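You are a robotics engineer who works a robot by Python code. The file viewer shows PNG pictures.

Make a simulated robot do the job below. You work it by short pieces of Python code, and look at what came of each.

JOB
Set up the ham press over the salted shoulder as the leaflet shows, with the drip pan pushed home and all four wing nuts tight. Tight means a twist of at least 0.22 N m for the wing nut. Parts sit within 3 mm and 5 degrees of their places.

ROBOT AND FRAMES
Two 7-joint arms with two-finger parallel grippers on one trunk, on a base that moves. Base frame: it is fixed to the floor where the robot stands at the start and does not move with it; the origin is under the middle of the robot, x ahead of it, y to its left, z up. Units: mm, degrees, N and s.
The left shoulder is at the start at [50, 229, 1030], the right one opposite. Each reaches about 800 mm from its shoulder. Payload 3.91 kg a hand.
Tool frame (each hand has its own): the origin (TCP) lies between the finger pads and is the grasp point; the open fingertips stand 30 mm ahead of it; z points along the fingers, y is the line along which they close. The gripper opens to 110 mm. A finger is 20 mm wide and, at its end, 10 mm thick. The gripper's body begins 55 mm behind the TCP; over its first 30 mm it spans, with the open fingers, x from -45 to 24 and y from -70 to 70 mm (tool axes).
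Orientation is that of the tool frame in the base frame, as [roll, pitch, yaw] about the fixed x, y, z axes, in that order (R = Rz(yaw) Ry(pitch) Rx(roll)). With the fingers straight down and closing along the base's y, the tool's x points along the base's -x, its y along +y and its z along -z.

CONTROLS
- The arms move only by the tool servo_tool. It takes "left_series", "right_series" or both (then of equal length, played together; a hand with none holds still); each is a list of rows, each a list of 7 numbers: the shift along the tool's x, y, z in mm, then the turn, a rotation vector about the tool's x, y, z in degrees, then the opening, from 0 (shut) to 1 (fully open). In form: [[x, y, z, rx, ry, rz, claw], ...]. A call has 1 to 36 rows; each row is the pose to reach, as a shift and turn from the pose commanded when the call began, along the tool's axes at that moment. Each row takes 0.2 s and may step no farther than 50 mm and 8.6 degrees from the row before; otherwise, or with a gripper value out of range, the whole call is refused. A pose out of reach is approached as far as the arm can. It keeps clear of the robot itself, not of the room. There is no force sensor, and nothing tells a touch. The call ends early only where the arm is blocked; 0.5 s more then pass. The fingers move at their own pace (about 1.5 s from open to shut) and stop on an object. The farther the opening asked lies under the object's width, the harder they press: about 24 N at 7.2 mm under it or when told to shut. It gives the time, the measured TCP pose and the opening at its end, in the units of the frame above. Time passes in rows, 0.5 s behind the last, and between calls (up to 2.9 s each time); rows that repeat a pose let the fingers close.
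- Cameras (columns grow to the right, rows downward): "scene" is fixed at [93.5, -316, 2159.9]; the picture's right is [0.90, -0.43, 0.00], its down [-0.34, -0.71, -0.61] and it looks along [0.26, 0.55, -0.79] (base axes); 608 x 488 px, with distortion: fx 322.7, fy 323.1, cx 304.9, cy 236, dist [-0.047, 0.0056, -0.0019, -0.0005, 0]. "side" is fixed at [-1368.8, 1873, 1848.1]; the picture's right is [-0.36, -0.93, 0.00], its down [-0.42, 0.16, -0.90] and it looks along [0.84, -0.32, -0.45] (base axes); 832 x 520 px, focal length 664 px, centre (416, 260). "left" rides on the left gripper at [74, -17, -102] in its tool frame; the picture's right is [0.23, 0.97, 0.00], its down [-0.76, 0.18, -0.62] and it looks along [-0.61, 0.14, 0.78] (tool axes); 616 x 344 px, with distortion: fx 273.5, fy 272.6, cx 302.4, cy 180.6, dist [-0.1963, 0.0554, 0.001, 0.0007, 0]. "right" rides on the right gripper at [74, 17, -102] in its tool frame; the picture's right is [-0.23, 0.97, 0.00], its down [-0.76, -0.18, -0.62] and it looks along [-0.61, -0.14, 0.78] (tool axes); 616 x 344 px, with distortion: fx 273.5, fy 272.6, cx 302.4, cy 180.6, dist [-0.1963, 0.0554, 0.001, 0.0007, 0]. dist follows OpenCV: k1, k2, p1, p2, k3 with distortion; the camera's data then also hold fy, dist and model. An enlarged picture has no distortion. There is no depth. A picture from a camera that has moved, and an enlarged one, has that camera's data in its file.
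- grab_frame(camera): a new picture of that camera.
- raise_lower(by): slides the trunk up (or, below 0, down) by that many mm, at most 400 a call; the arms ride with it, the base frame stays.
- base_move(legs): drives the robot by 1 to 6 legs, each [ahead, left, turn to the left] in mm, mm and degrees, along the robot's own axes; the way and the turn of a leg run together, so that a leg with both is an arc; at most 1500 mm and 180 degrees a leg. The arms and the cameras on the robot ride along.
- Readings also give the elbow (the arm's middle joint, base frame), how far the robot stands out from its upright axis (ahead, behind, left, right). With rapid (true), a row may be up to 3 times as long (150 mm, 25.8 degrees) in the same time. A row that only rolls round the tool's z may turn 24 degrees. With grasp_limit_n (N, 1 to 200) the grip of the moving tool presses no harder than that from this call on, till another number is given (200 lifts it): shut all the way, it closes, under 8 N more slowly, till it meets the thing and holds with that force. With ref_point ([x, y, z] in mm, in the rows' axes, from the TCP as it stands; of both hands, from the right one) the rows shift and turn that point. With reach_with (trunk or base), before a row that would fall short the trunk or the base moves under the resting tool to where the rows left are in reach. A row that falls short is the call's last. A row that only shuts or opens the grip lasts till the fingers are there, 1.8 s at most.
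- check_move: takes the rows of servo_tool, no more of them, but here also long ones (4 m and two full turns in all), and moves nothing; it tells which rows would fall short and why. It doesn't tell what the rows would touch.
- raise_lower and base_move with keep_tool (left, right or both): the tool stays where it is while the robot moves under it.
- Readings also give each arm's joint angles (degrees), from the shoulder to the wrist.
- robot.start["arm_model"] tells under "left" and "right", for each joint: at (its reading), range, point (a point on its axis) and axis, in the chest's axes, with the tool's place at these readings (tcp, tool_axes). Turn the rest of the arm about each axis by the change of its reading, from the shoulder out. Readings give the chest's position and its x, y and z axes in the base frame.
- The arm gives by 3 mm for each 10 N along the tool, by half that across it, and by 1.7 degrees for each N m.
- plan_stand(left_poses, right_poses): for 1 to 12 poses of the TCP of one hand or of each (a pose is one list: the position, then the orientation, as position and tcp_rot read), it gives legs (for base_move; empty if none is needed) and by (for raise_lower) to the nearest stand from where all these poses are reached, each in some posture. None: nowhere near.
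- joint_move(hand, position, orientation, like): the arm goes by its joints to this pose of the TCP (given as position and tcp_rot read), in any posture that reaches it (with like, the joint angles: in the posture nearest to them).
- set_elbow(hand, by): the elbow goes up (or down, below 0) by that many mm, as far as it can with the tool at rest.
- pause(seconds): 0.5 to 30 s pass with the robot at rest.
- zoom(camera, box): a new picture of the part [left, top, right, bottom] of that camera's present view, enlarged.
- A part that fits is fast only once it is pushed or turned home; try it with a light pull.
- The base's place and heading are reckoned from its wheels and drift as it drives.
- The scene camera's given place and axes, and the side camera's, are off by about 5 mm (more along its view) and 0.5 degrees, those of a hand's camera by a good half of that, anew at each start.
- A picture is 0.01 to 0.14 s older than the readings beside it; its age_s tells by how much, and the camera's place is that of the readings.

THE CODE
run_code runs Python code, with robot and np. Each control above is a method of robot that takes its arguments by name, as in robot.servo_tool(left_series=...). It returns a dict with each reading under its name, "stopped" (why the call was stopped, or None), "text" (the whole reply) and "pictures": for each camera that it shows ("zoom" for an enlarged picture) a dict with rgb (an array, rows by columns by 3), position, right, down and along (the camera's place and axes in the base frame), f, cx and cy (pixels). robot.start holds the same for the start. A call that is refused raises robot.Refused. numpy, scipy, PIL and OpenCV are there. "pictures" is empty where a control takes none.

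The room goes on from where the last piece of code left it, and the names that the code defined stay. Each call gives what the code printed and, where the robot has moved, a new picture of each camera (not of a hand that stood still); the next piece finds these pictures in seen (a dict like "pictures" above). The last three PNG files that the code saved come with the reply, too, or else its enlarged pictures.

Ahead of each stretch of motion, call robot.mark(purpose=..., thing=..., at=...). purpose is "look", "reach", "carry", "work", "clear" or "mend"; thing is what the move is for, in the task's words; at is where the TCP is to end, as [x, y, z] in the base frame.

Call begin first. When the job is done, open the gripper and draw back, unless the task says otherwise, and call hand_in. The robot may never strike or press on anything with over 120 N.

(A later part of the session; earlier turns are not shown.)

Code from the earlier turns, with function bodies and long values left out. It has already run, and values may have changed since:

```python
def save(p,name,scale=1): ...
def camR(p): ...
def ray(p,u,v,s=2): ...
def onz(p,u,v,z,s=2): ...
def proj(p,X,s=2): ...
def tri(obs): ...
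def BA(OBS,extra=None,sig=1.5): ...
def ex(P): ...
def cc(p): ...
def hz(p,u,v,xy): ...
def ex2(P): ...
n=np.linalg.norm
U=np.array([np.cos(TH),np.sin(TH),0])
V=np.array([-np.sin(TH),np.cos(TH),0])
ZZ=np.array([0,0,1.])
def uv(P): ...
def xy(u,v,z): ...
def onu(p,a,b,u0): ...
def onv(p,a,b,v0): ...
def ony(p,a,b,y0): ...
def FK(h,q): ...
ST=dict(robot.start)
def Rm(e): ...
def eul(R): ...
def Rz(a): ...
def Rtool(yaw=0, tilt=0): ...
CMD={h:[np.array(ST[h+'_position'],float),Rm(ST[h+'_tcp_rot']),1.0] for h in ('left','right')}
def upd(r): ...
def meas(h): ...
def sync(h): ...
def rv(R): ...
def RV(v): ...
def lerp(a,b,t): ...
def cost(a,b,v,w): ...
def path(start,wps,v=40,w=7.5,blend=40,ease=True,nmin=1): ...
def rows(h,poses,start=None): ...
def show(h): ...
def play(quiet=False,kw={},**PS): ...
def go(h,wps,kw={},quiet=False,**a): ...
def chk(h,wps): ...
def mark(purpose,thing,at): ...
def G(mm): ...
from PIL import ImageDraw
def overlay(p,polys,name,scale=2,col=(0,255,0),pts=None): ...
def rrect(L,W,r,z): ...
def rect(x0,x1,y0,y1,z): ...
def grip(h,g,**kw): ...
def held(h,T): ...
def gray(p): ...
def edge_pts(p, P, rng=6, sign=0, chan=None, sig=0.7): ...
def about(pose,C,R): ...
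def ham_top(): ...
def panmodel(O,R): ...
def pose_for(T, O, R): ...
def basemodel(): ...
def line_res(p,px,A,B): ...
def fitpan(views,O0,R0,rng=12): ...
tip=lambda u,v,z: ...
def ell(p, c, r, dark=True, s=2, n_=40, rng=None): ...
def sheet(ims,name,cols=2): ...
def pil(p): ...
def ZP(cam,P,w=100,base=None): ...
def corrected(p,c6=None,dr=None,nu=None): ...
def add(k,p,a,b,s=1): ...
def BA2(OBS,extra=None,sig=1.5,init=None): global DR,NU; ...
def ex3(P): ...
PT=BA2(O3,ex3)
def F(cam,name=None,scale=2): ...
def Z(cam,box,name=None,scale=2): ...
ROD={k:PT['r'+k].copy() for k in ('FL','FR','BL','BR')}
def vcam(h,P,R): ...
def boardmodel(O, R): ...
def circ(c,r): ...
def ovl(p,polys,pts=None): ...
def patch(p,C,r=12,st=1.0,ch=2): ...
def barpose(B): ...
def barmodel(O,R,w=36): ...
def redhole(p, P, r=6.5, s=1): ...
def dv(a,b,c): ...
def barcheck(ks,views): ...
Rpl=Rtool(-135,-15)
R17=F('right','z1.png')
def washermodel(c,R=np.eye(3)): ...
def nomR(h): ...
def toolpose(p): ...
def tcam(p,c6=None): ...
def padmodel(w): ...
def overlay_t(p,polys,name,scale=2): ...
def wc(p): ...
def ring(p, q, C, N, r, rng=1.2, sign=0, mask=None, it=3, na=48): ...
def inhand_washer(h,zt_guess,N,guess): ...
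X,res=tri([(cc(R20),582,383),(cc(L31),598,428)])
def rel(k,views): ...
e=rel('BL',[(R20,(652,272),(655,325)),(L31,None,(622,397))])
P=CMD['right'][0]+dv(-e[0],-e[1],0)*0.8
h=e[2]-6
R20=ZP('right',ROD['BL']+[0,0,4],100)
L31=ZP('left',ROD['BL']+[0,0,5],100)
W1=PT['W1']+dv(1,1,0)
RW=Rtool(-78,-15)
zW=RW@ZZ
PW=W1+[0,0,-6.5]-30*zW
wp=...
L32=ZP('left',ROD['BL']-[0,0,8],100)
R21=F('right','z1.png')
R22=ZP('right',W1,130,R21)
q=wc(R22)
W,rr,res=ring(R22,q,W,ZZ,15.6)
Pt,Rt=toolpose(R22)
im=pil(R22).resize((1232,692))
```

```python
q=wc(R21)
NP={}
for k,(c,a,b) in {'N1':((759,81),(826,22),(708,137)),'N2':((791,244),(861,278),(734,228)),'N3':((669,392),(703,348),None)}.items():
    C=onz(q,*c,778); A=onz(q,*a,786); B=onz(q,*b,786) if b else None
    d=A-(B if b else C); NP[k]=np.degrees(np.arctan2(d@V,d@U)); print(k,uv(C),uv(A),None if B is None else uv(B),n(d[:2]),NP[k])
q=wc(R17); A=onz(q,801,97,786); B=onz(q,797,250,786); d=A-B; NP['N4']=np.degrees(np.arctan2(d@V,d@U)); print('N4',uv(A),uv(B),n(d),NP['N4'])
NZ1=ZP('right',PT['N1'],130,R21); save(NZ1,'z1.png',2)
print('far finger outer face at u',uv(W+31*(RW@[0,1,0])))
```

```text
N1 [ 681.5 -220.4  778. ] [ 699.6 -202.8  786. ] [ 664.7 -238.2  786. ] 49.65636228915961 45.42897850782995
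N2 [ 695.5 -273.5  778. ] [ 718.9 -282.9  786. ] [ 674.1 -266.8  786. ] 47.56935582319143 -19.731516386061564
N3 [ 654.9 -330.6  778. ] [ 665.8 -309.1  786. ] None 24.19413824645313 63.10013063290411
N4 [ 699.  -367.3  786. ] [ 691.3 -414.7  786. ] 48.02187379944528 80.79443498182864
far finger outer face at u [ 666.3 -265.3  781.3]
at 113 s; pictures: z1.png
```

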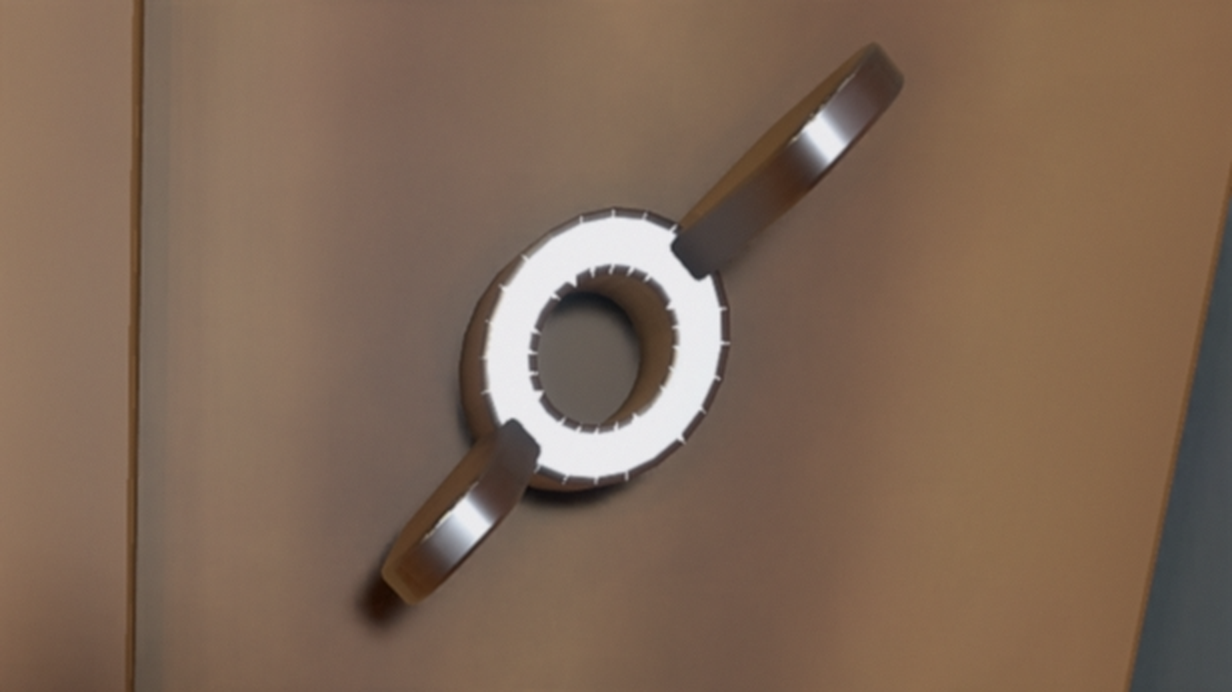

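```python
def pick_washer(mv,R,g0,open_=41):
    go('right',[(CMD['right'][0]+mv,R,G(open_))],v=18)
    grip('right',0)
    pw,Cw,rr,res=inhand_washer('right',None,R.T@ZZ,g0); print('in hand',g0,Cw,rr,res)
    overlay_t(pw,[Cw+circ([0,0,0],15.6)@R]+padmodel(ST['right_grip_width']),'z1.png'); return Cw
def rodviews(k,h='right',obs='left',dz=10):
    a=ZP(h,ROD[k]+[0,0,4],100); overlay(a,[circ(ROD[k],4),circ(ROD[k]+[0,0,dz],5.5)],'z2.png')
    b=ZP(obs,ROD[k]+[0,0,3],100 if obs!='scene' else 60); overlay(b,[circ(ROD[k],4),circ(ROD[k]+[0,0,dz],5.5),circ(ROD[k]+[0,0,dz],16),circ(ROD[k]-[0,0,17],5)],'z3.png'); return a,b
Cw=pick_washer((W-Pt)-(W1-PW),RW,RW.T@(W1-PW))
Rpl=Rtool(-125,-15); Ppl=ROD['FL']+[0,0,12.5]-Rpl@Cw
mark('carry','second washer',Ppl-[0,0,20])
wp=[(CMD['right'][0]+[0,0,120],RW,0),(xy(670,-190,1045),Rtool(-95,-15),0),(Ppl+dv(-10,-45,22),Rpl,0),(Ppl,Rpl,0)]
r=chk('right',wp)
if 'every row' in r['text']:
    go('right',wp,v=40,blend=60)
    a_,b_=rodviews('FL')
```

```text
right uv [ 636.6 -276.8  805.3] err [-0.8  1.1 -0.8] rot err [0.25, 0.17, -0.2] grip 41.0 q [  66.3   70.3 -111.9  111.   -99.8   46.7  -70.8] elbow [ 460.6 -471.5 1176.1] chest z 1230.6 t 114.1
right uv [ 636.6 -276.9  805.3] err [-0.7  1.1 -0.8] rot err [0.25, 0.17, -0.2] grip 28.9 q [  66.3   70.3 -111.9  111.   -99.8   46.7  -70.8] elbow [ 460.6 -471.5 1176.1] chest z 1230.6 t 114.9
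in hand [ 1.7 -0.  23.7] [-0.2  0.  23.2] 15.689724390469069 0.05014650501121842
every row is in reach
right uv [ 767.9  209.2 1018.1] err [-0.7  0.5 -0.8] rot err [-0.04, -0.19, -0.05] grip 28.8 q [ 91.3 -13.9 -96.4  83.4 -96.8  71.1  34.9] elbow [ 709.2 -127.  1235.7] chest z 1230.3 t 119.1
at 119 s; pictures: scene, right, side, z1.png, z2.png, z3.png
```

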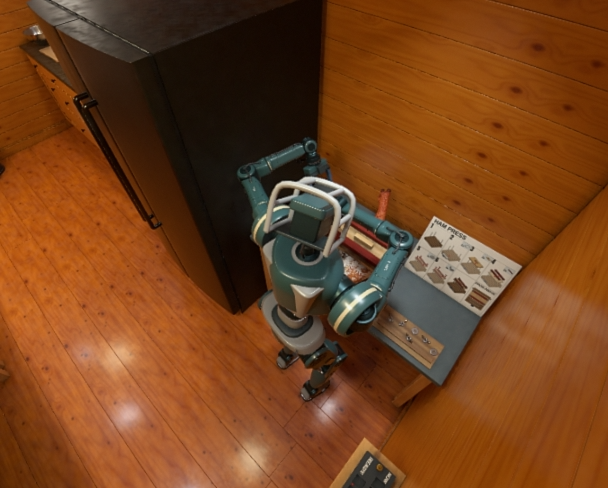

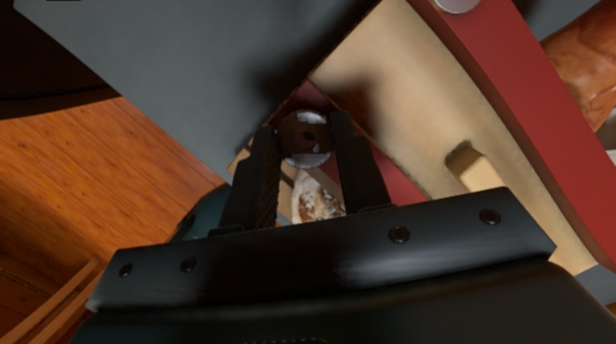

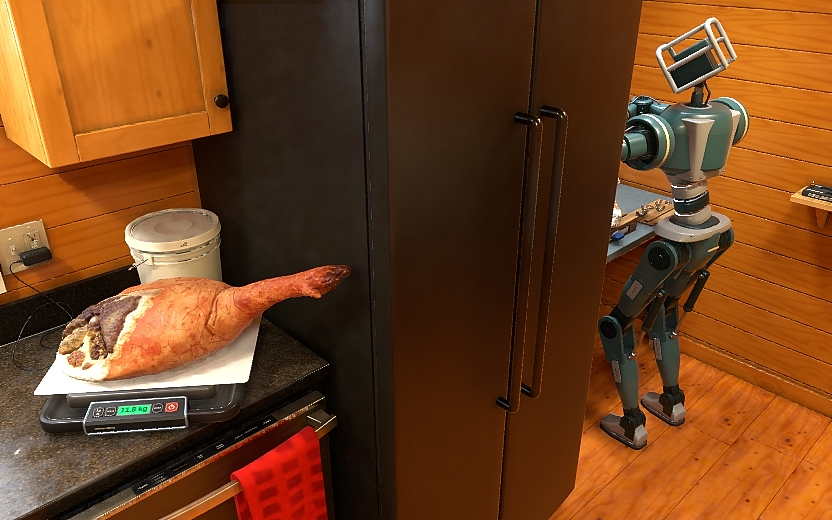

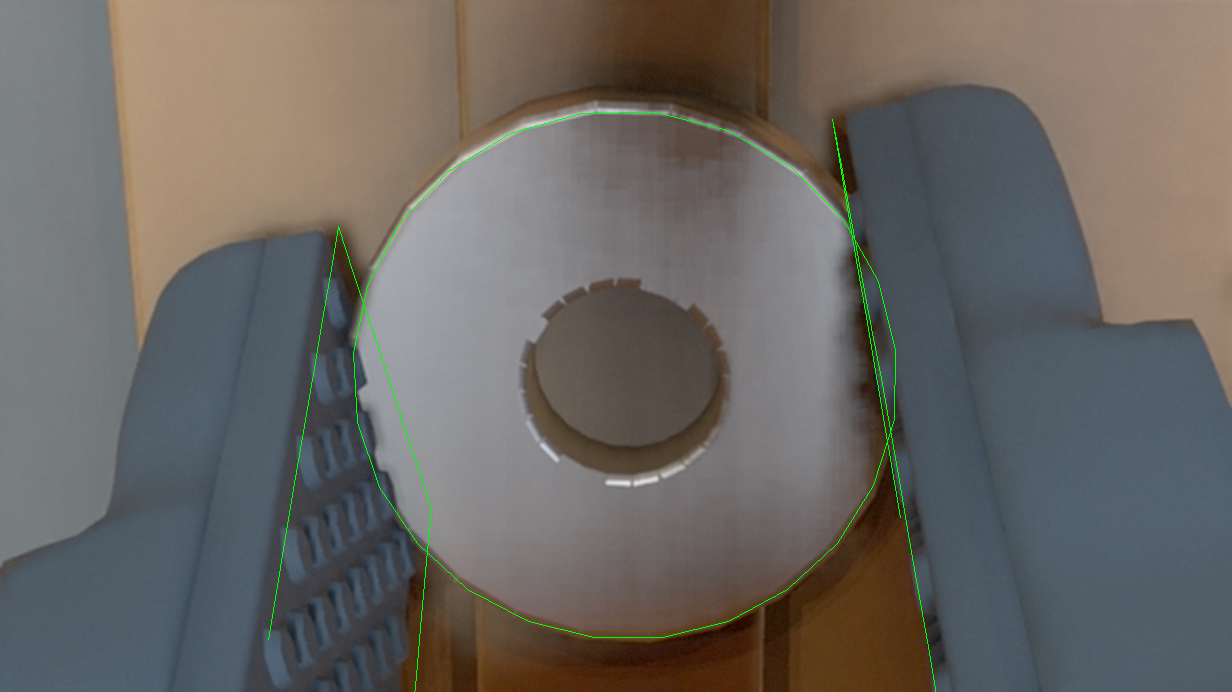

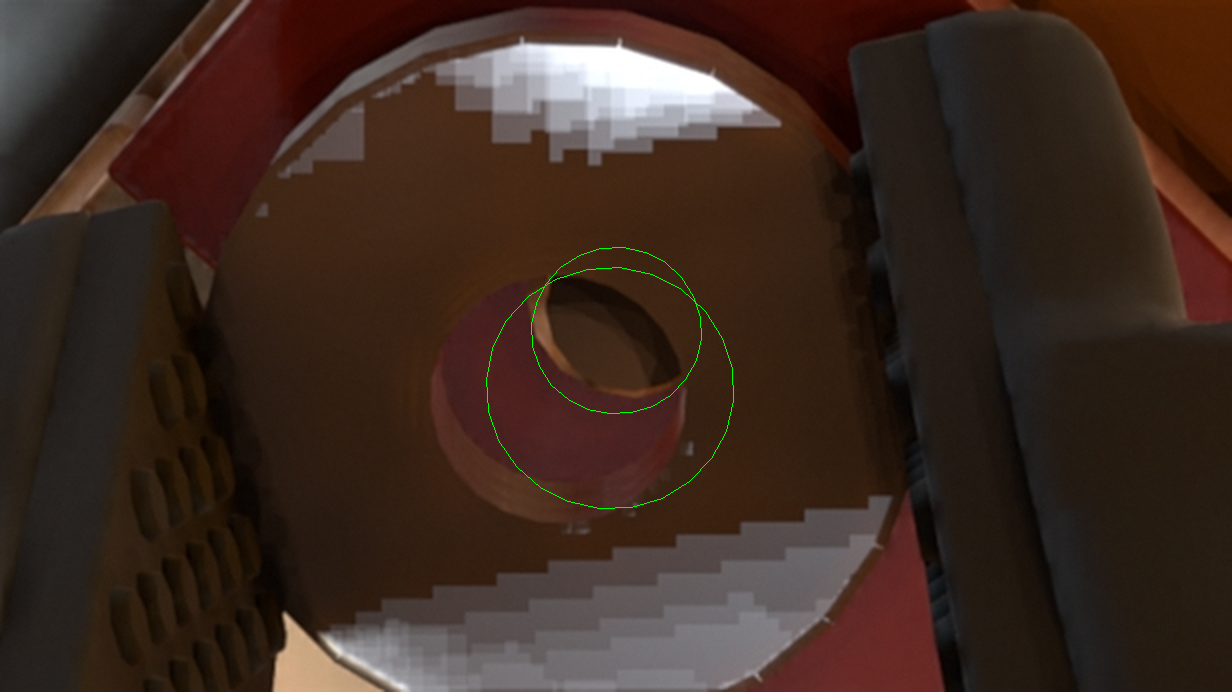

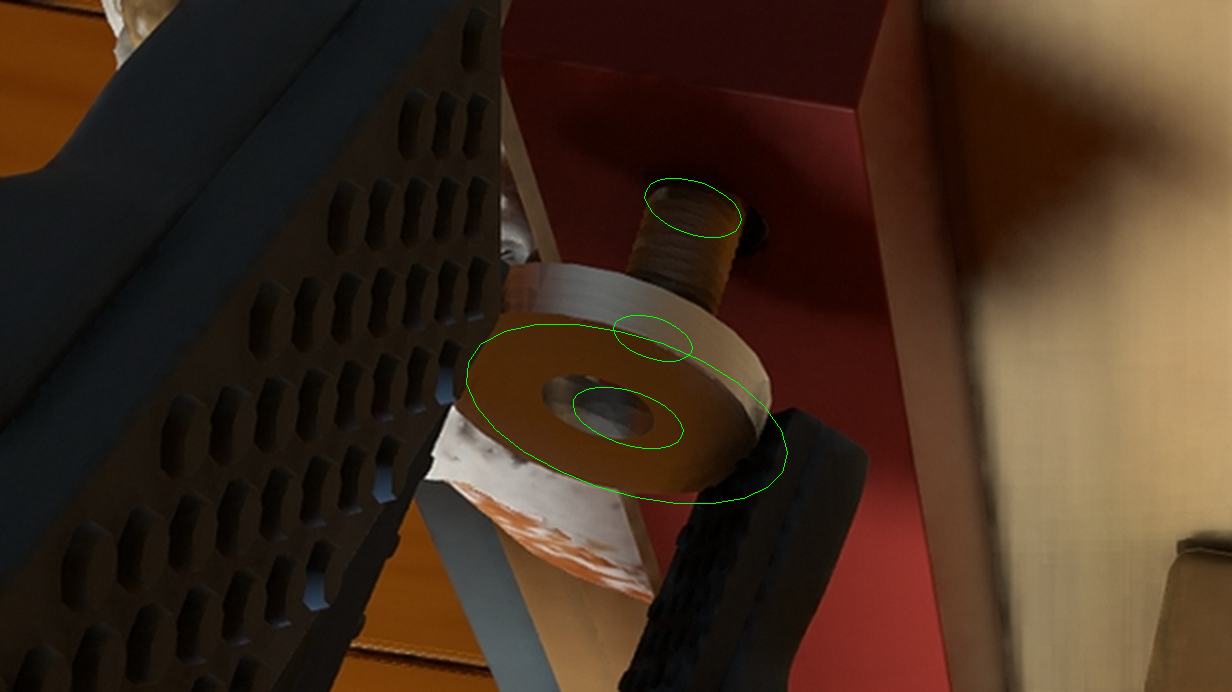

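```python
e=rel('FL',[(a_,(632,305),(559,400)),(b_,(655,339),(598,406))])
go('right',[(CMD['right'][0]+dv(-e[0],-e[1],-(e[2]-8.5)),Rpl,0)],nmin=2)
a_,b_=rodviews('FL',dz=8.5)
```

```text
offset [-3.3, 0.95, 9.68] [0.1, 0.1]
right uv [ 770.8  209.7 1016.7] err [-1.1  2.  -1. ] rot err [0.05, -0.21, -0.05] grip 28.8 q [ 91.2 -13.8 -96.4  82.8 -96.7  71.1  34.2] elbow [ 709.9 -125.1 1233.1] chest z 1230.3 t 119.8
at 120 s; pictures: scene, right, side, z2.png, z3.png
```

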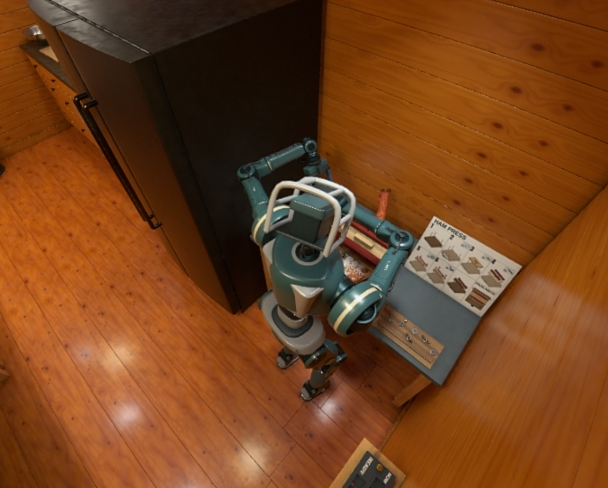

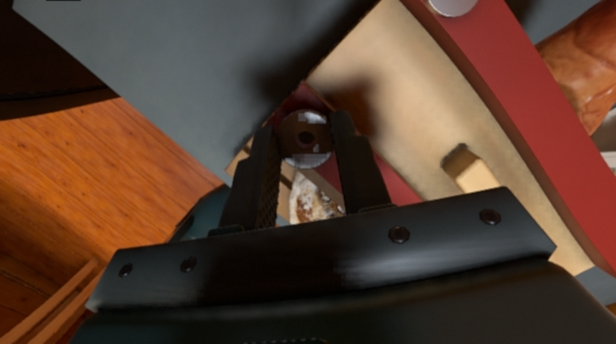

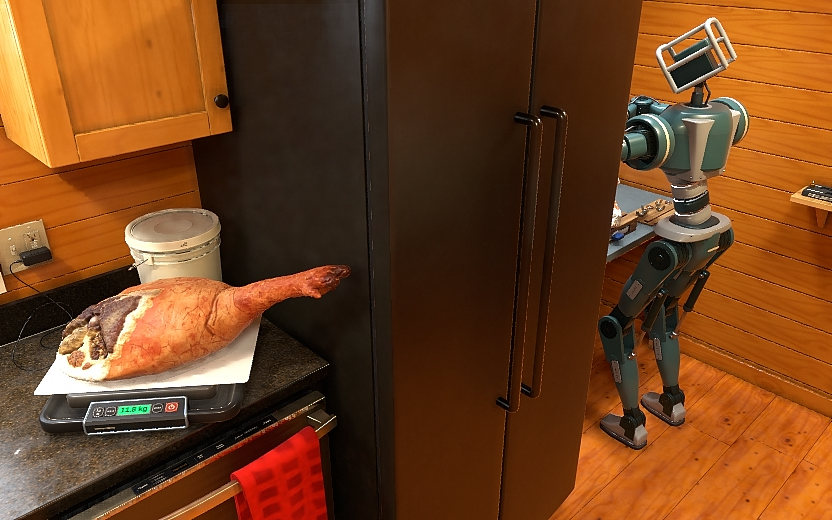

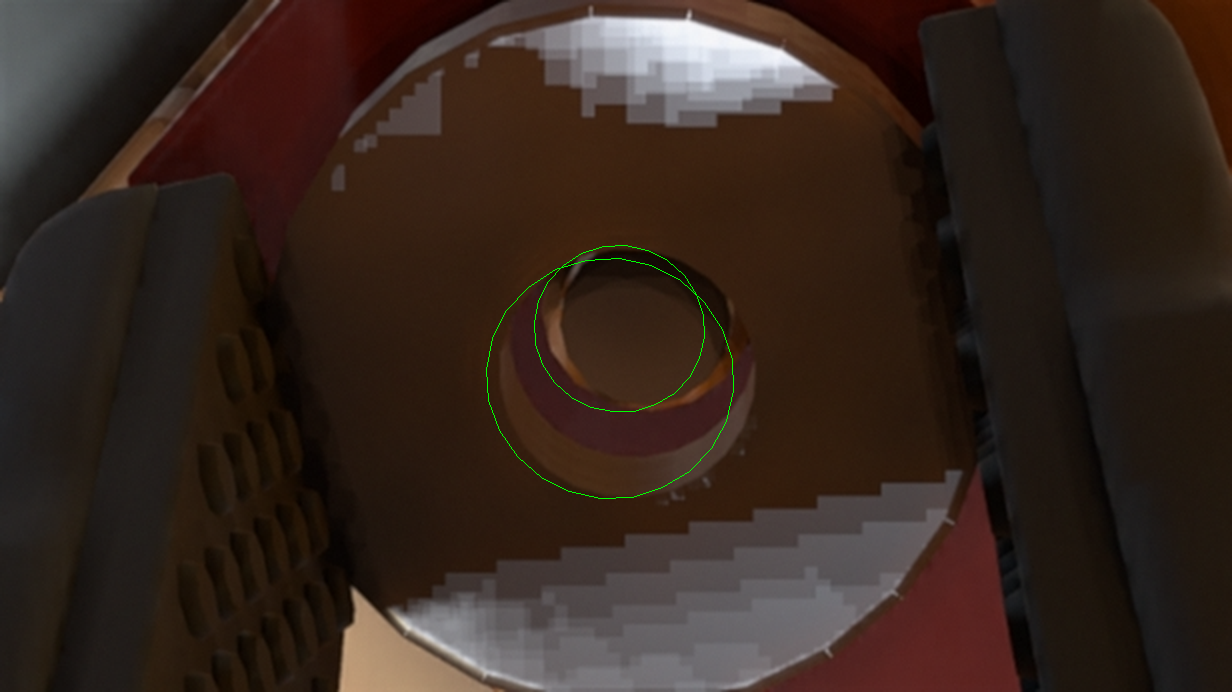

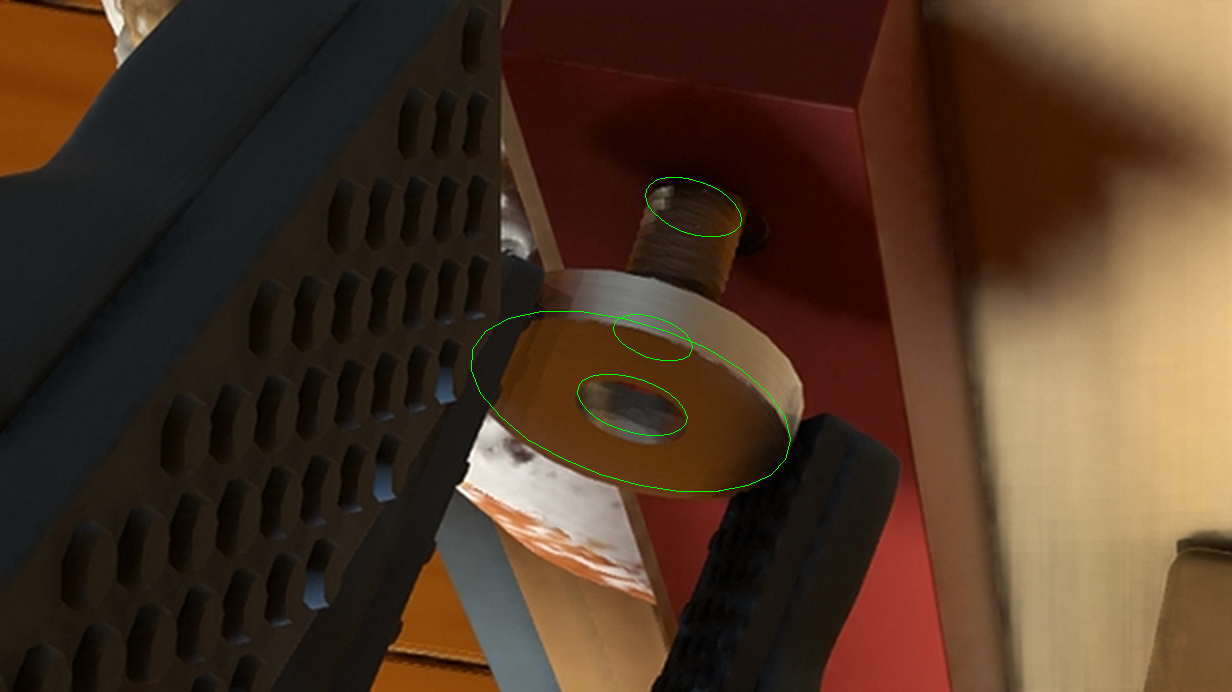

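```python
e=rel('FL',[(a_,(645,320),(628,374)),(b_,(655,339),(634,411))])
P=CMD['right'][0]+dv(-e[0],-e[1],0)*0.7; h=e[2]-6
play(right=[[P-[0,0,h*.6],Rpl,0],[P-[0,0,h+1.5],Rpl,0],[P-[0,0,h+5.5],Rpl,0]])
a_,b_=rodviews('FL',dz=0.5)
```

```text
offset [-0.02, 0.25, 9.2] [0.2, 0.2]
right uv [ 773.5  207.6 1013.3] err [1.6 0.  4.3] rot err [0.27, -0.16, 0.07] grip 28.8 q [ 90.6 -13.5 -96.7  82.5 -97.   70.4  33.7] elbow [ 709.7 -131.2 1234.1] chest z 1231.5 t 120.5
at 121 s; pictures: scene, right, side, z2.png, z3.png
```

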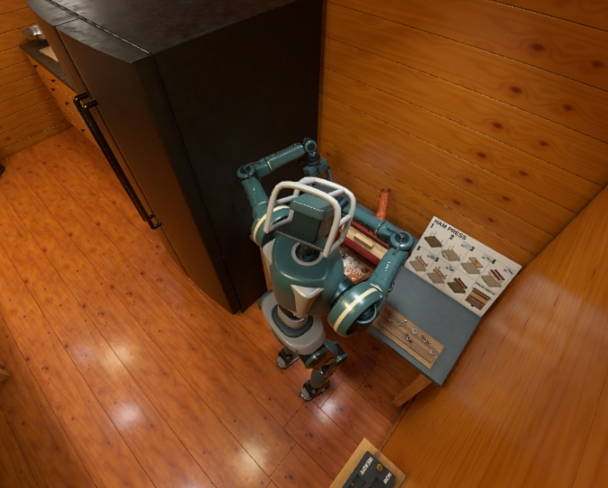

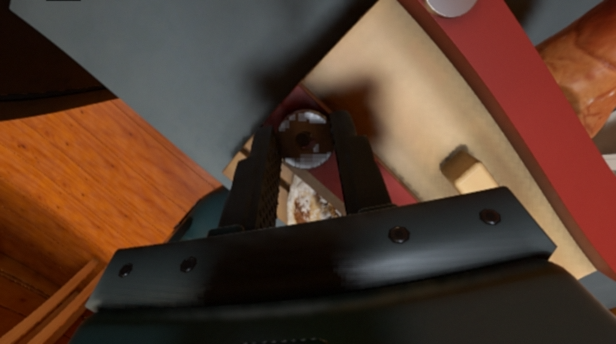

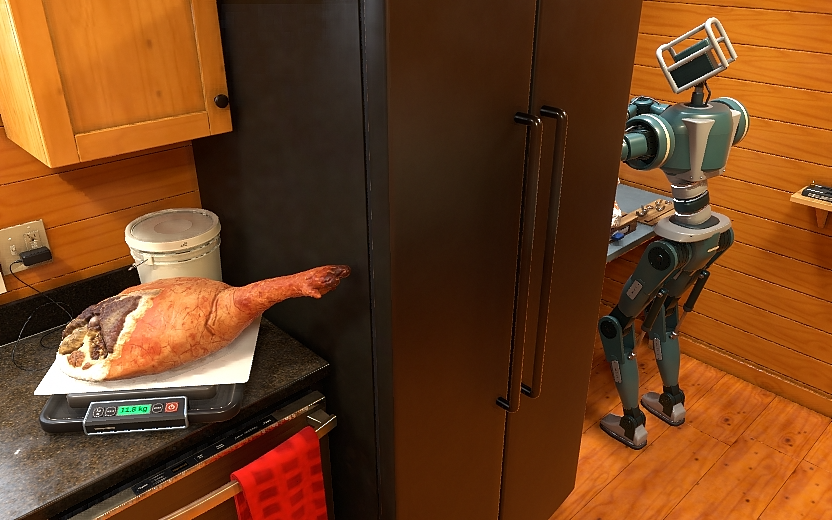

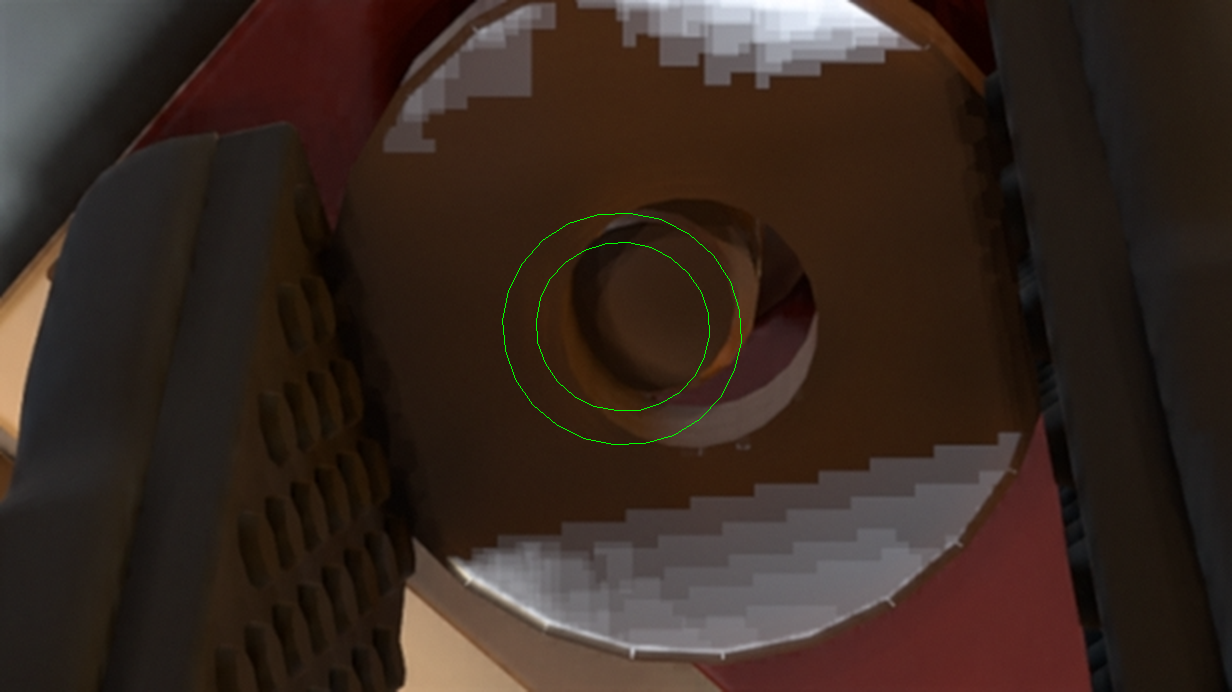

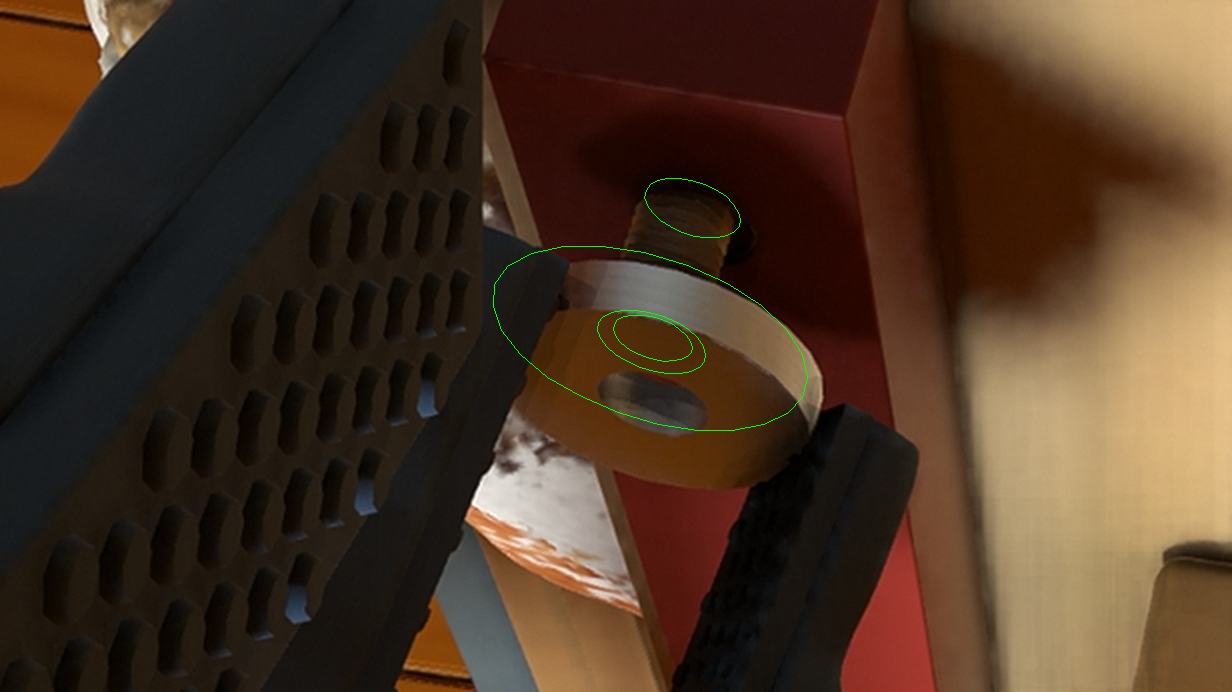

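```python
e=rel('FL',[(a_,(655,305),(690,323)),(b_,(646,341),(653,402))])
P=CMD['right'][0]+dv(-e[0],-e[1],0)
play(right=[[CMD['right'][0]+[0,0,3],Rpl,0],[P+[0,0,3.0],Rpl,0],[P+[0,0,2],Rpl,0]])
a_,b_=rodviews('FL',dz=2.5)
```

```text
offset [2.2, -0.71, 6.79] [0.1, 0.1]
right uv [ 773.3  208.1 1013.3] err [ 3.6 -0.2  2.3] rot err [0.28, -0.56, -0.03] grip 28.8 q [ 90.8 -13.7 -96.8  82.7 -97.3  70.6  34.3] elbow [ 707.8 -127.1 1231. ] chest z 1229.8 t 121.2
at 121 s; pictures: scene, side, z2.png, z3.png
```

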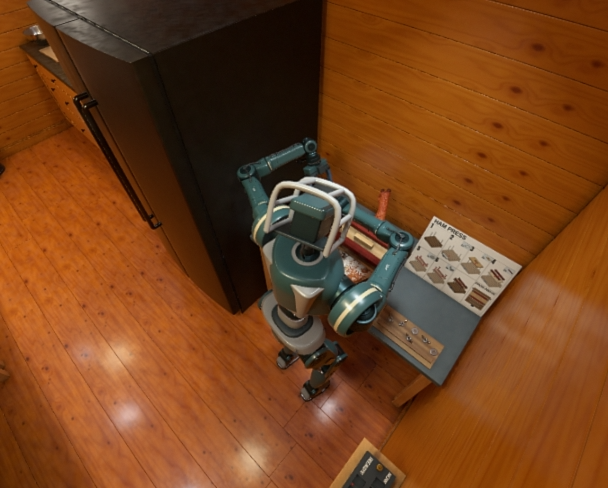

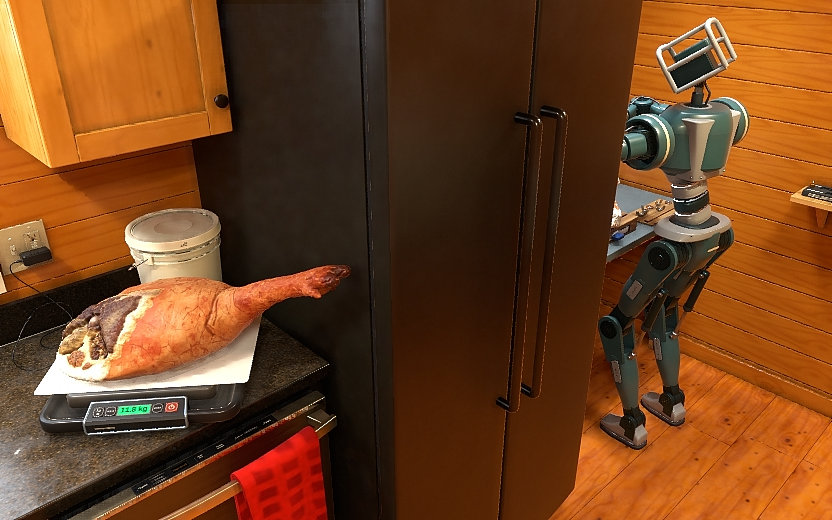

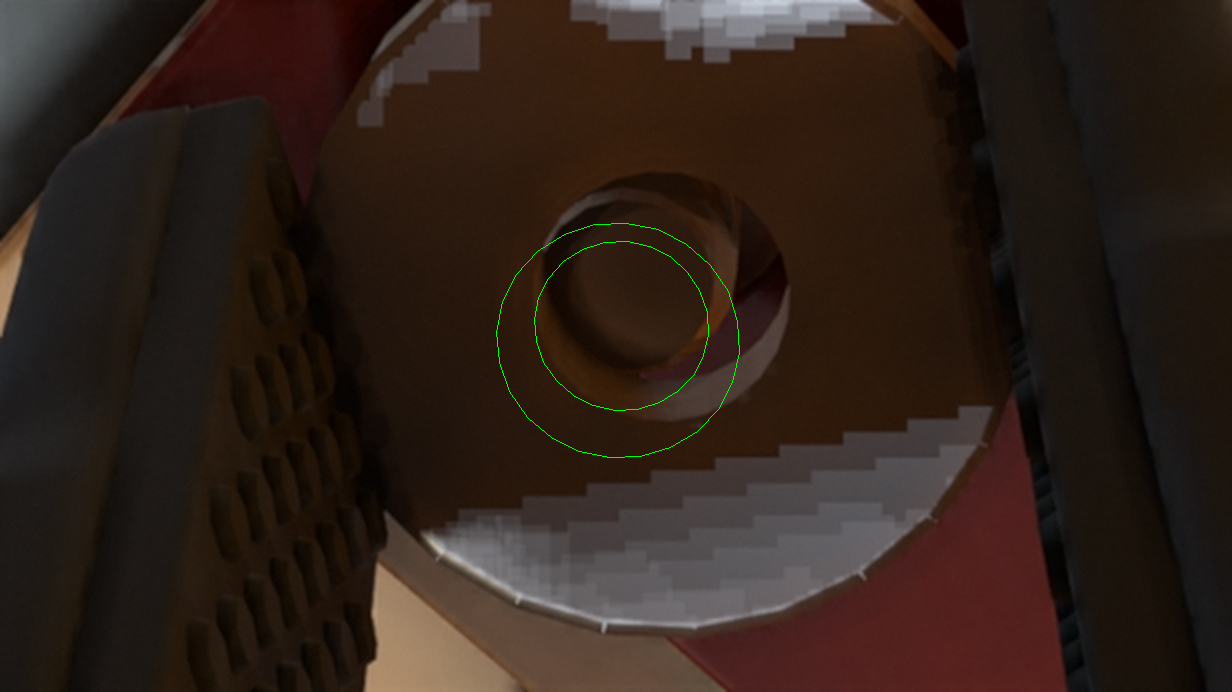

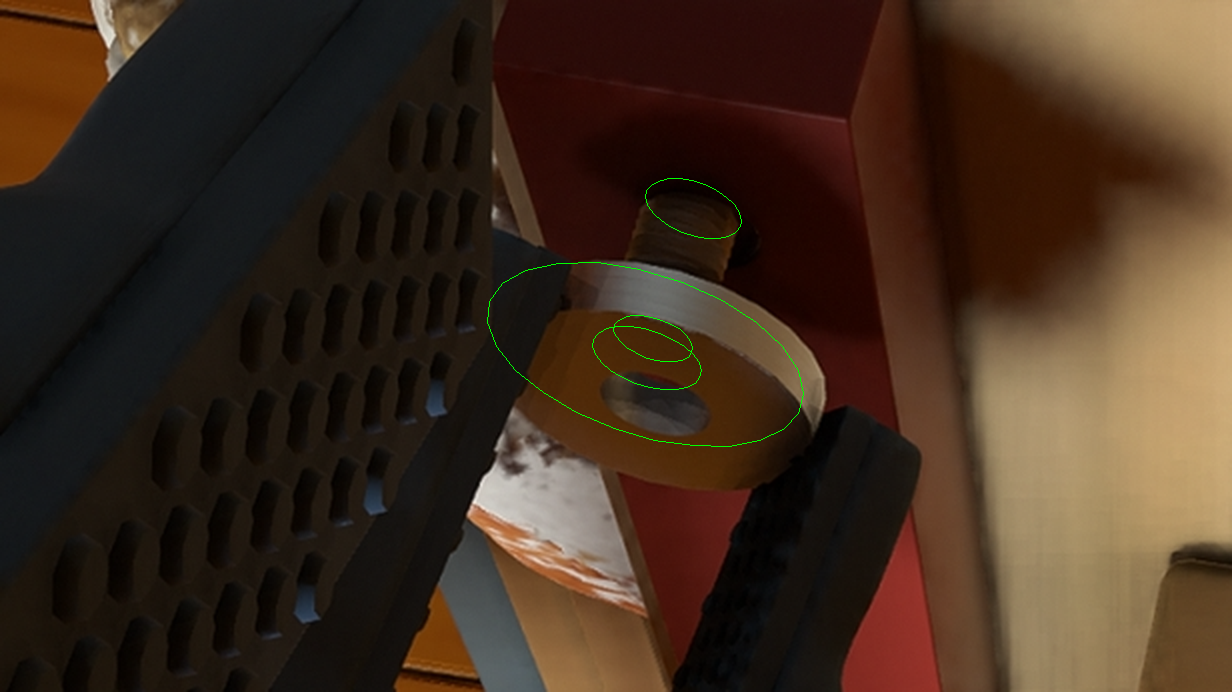

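```python
P=CMD['right'][0]
play(right=[[P+[0,0,3.5],Rpl,0],[P+[0,0,3.5],Rpl,0]])
a_,b_=rodviews('FL',dz=7.5)
```

```text
right uv [ 771.2  209.2 1012.6] err [ 1.6  1.  -1.9] rot err [0.15, -0.23, -0.15] grip 28.8 q [ 90.7 -13.8 -96.8  82.7 -97.1  70.6  34.3] elbow [ 706.5 -126.6 1231. ] chest z 1229.7 t 122.0
at 122 s; pictures: scene, side, z2.png, z3.png
```

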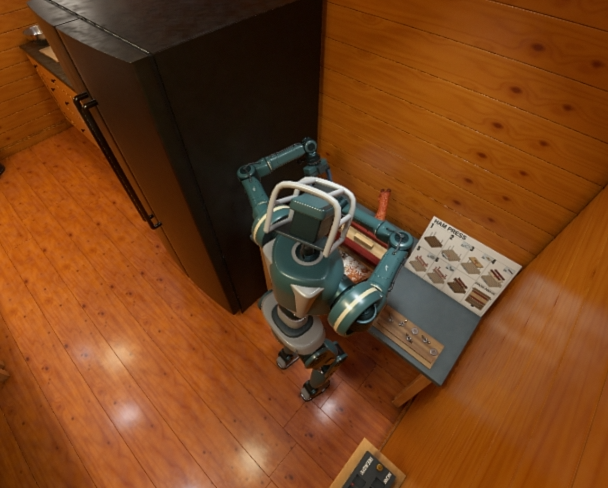

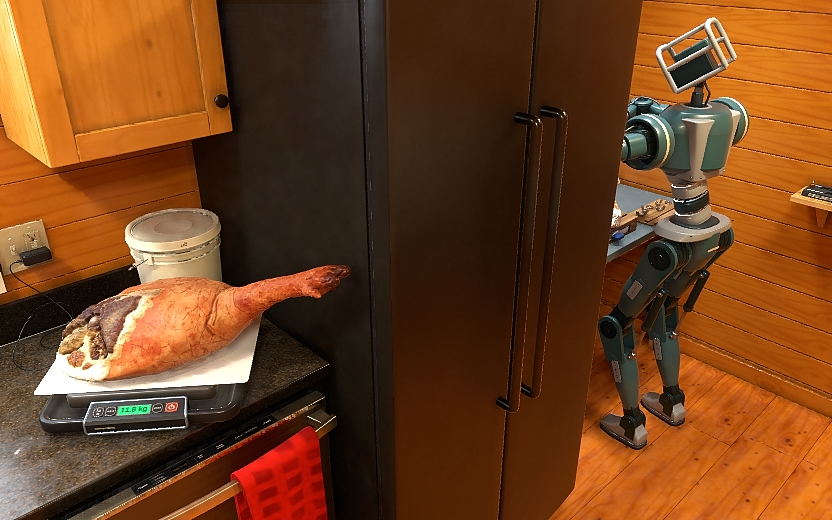

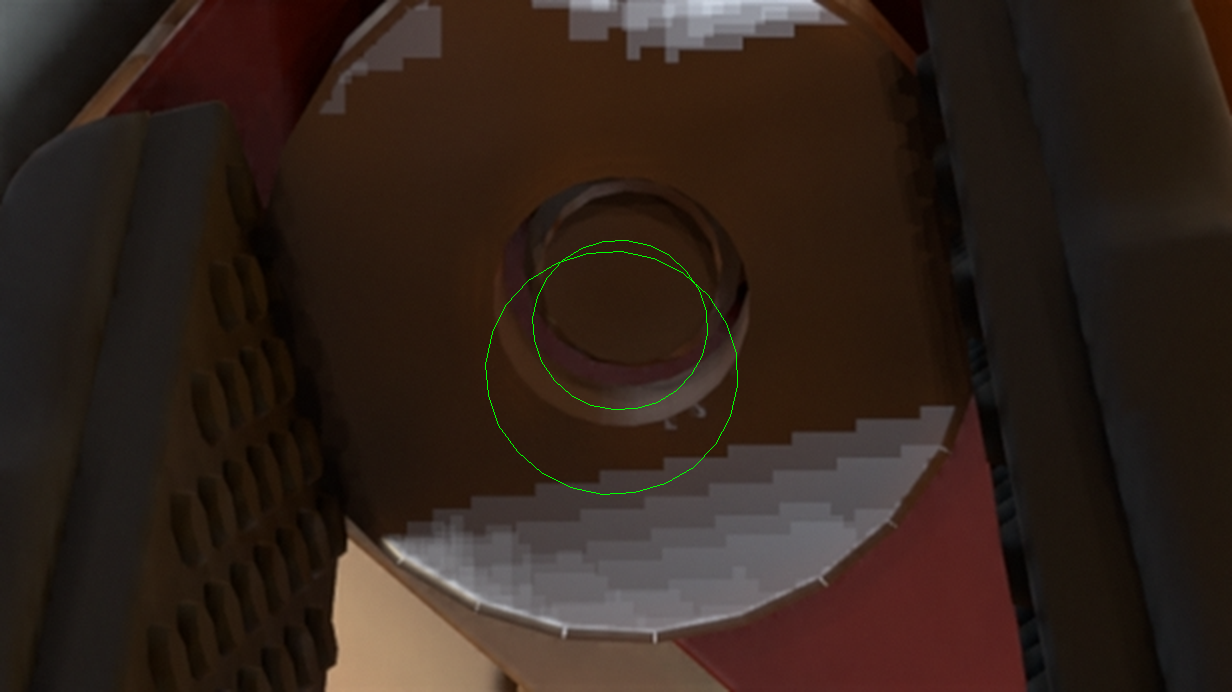

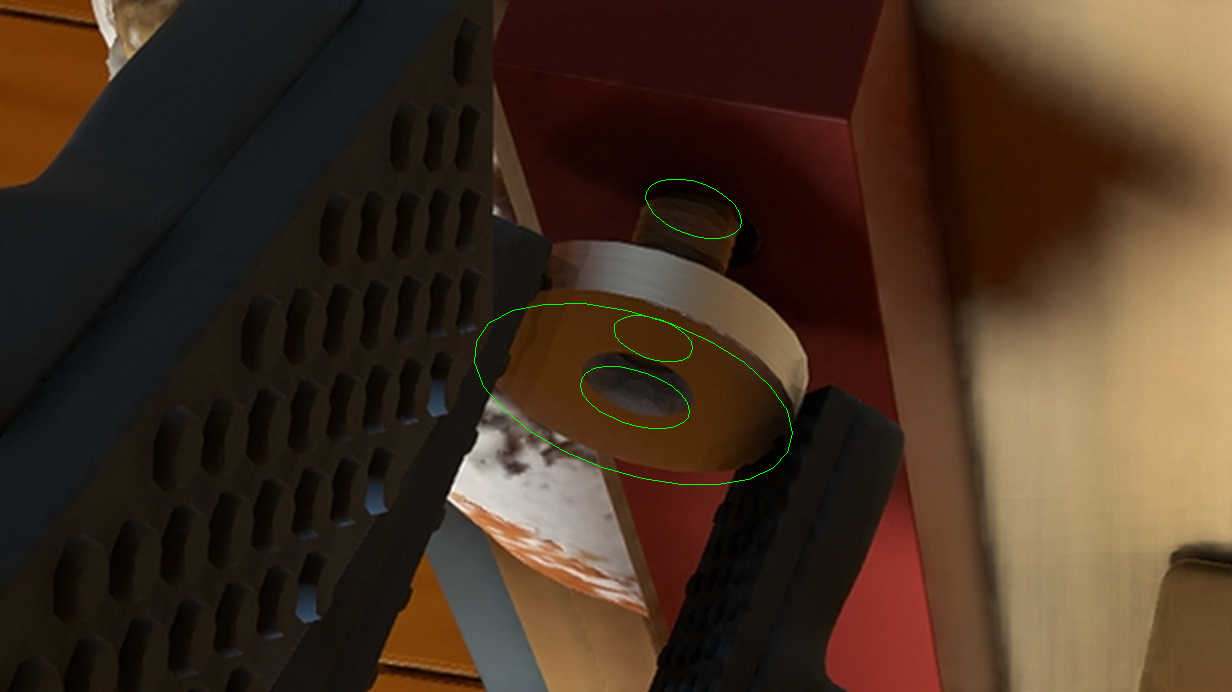

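```python
e=rel('FL',[(a_,(628,278),(622,301)),(b_,(649,342),(637,384))])
P=CMD['right'][0]
play(right=[[P-[0,0,3],Rpl,0],[P-[0,0,7],Rpl,0],[P-[0,0,10],Rpl,0]])
a_,b_=rodviews('FL',dz=-5)
```

```text
offset [0.29, 0.34, 5.52] [0.1, 0.1]
right uv [ 769.1  209.  1002.3] err [-0.6  0.7 -2.2] rot err [0.15, -0.23, -0.15] grip 28.8 q [ 89.8 -13.9 -97.9  82.7 -98.   69.8  34.6] elbow [ 706.3 -126.6 1225.6] chest z 1229.8 t 122.9
at 123 s; pictures: scene, right, side, z2.png, z3.png
```

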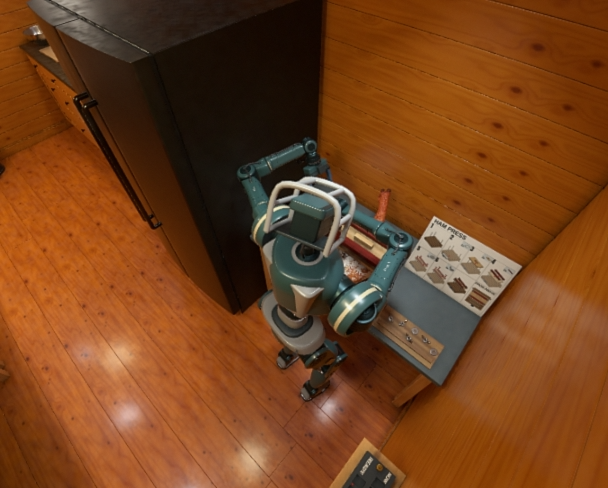

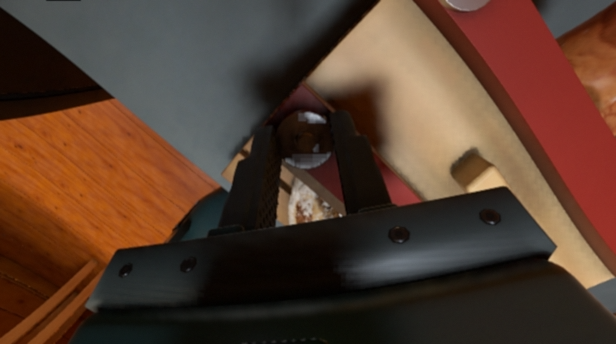

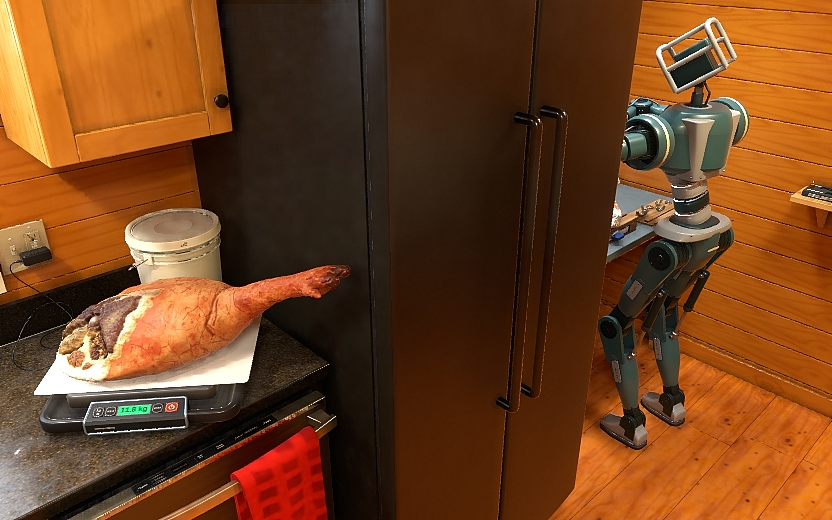

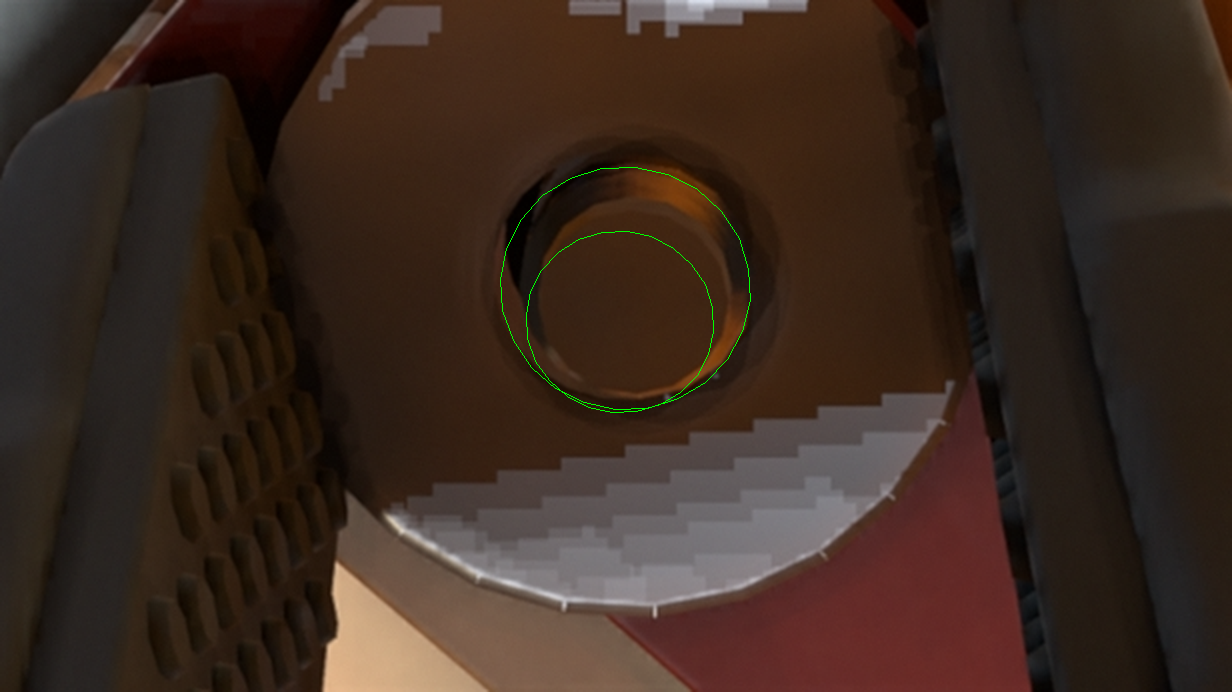

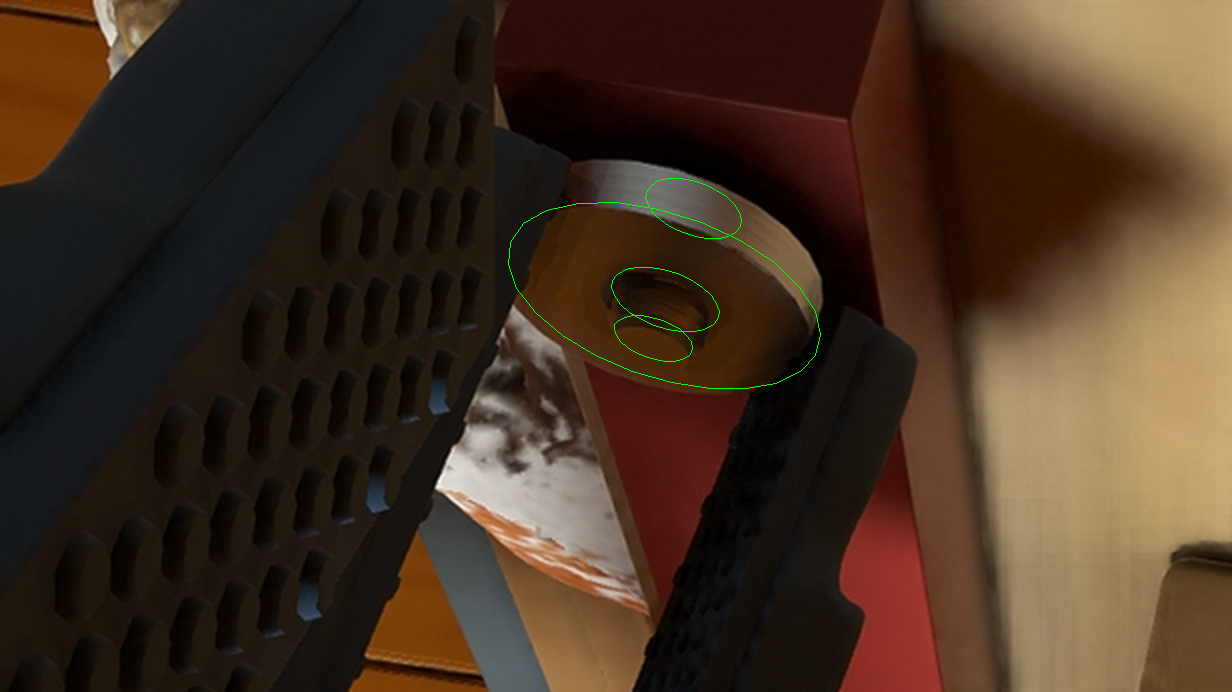

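```python
mark('clear','second washer',CMD['right'][0]+[0,0,50])
P=CMD['right'][0]-[0,0,2]
play(right=[[P,Rpl,0],[P,Rpl,G(44)]])
W2=PT['W2']+dv(1.5,1,0); RW=Rtool(-90,0); PW=W2+[0,0,-5+30]
mark('reach','third washer',PW)
wp=[(CMD['right'][0]+[0,0,55],Rpl,G(44)),(xy(720,-210,1045),Rtool(-98,-4),G(44)),(PW+[0,0,130],RW,G(44)),(PW+[0,0,36],RW,G(44))]
go('right',wp,v=42,blend=45)
L32=Z('left',[180,90,350,230],'z3.png')
def find_washer(W0):
    b=F('right'); p=ZP('right',W0,130,b); q=wc(p); W,rr,res=ring(p,q,W0,ZZ,15.6,rng=3.0); W,rr,res=ring(p,q,W,ZZ,15.6); Pt,Rt=toolpose(p)
    im=pil(p).resize((1232,692)); ImageDraw.Draw(im).line([tuple(a) for a in proj(q,circ(W,15.6))],fill=(0,255,0)); im.save('z2.png')
    print('washer',uv(W),rr,res,'from TCP',uv(W-Pt),'by size',uv(q['position']+(W-q['position'])*15.57/rr-Pt)); return W-Pt
dW=find_washer(W2)
```

```text
right uv [ 769.6  207.5 1001.4] err [-0.1 -0.8 -1.1] rot err [0.15, -0.23, -0.15] grip 44.0 q [ 89.6 -14.  -98.   82.6 -98.1  69.6  34.7] elbow [ 707.4 -126.4 1227.8] chest z 1229.8 t 123.6
right uv [ 704.2 -334.1  834.4] err [-1.1  0.7 -0.4] rot err [0.07, -0.19, 0.0] grip 44.0 q [  75.8   66.6 -112.1  105.9 -107.2   58.2  -53.7] elbow [ 489.6 -467.  1188.1] chest z 1229.3 t 127.9
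washer [ 706.4 -335.3  773.8] 15.903048014993065 0.05900943963965055 from TCP [  2.   -1.1 -61.6] by size [  2.3   0.4 -58.2]
at 128 s; pictures: scene, right, side, z3.png, z2.png
```

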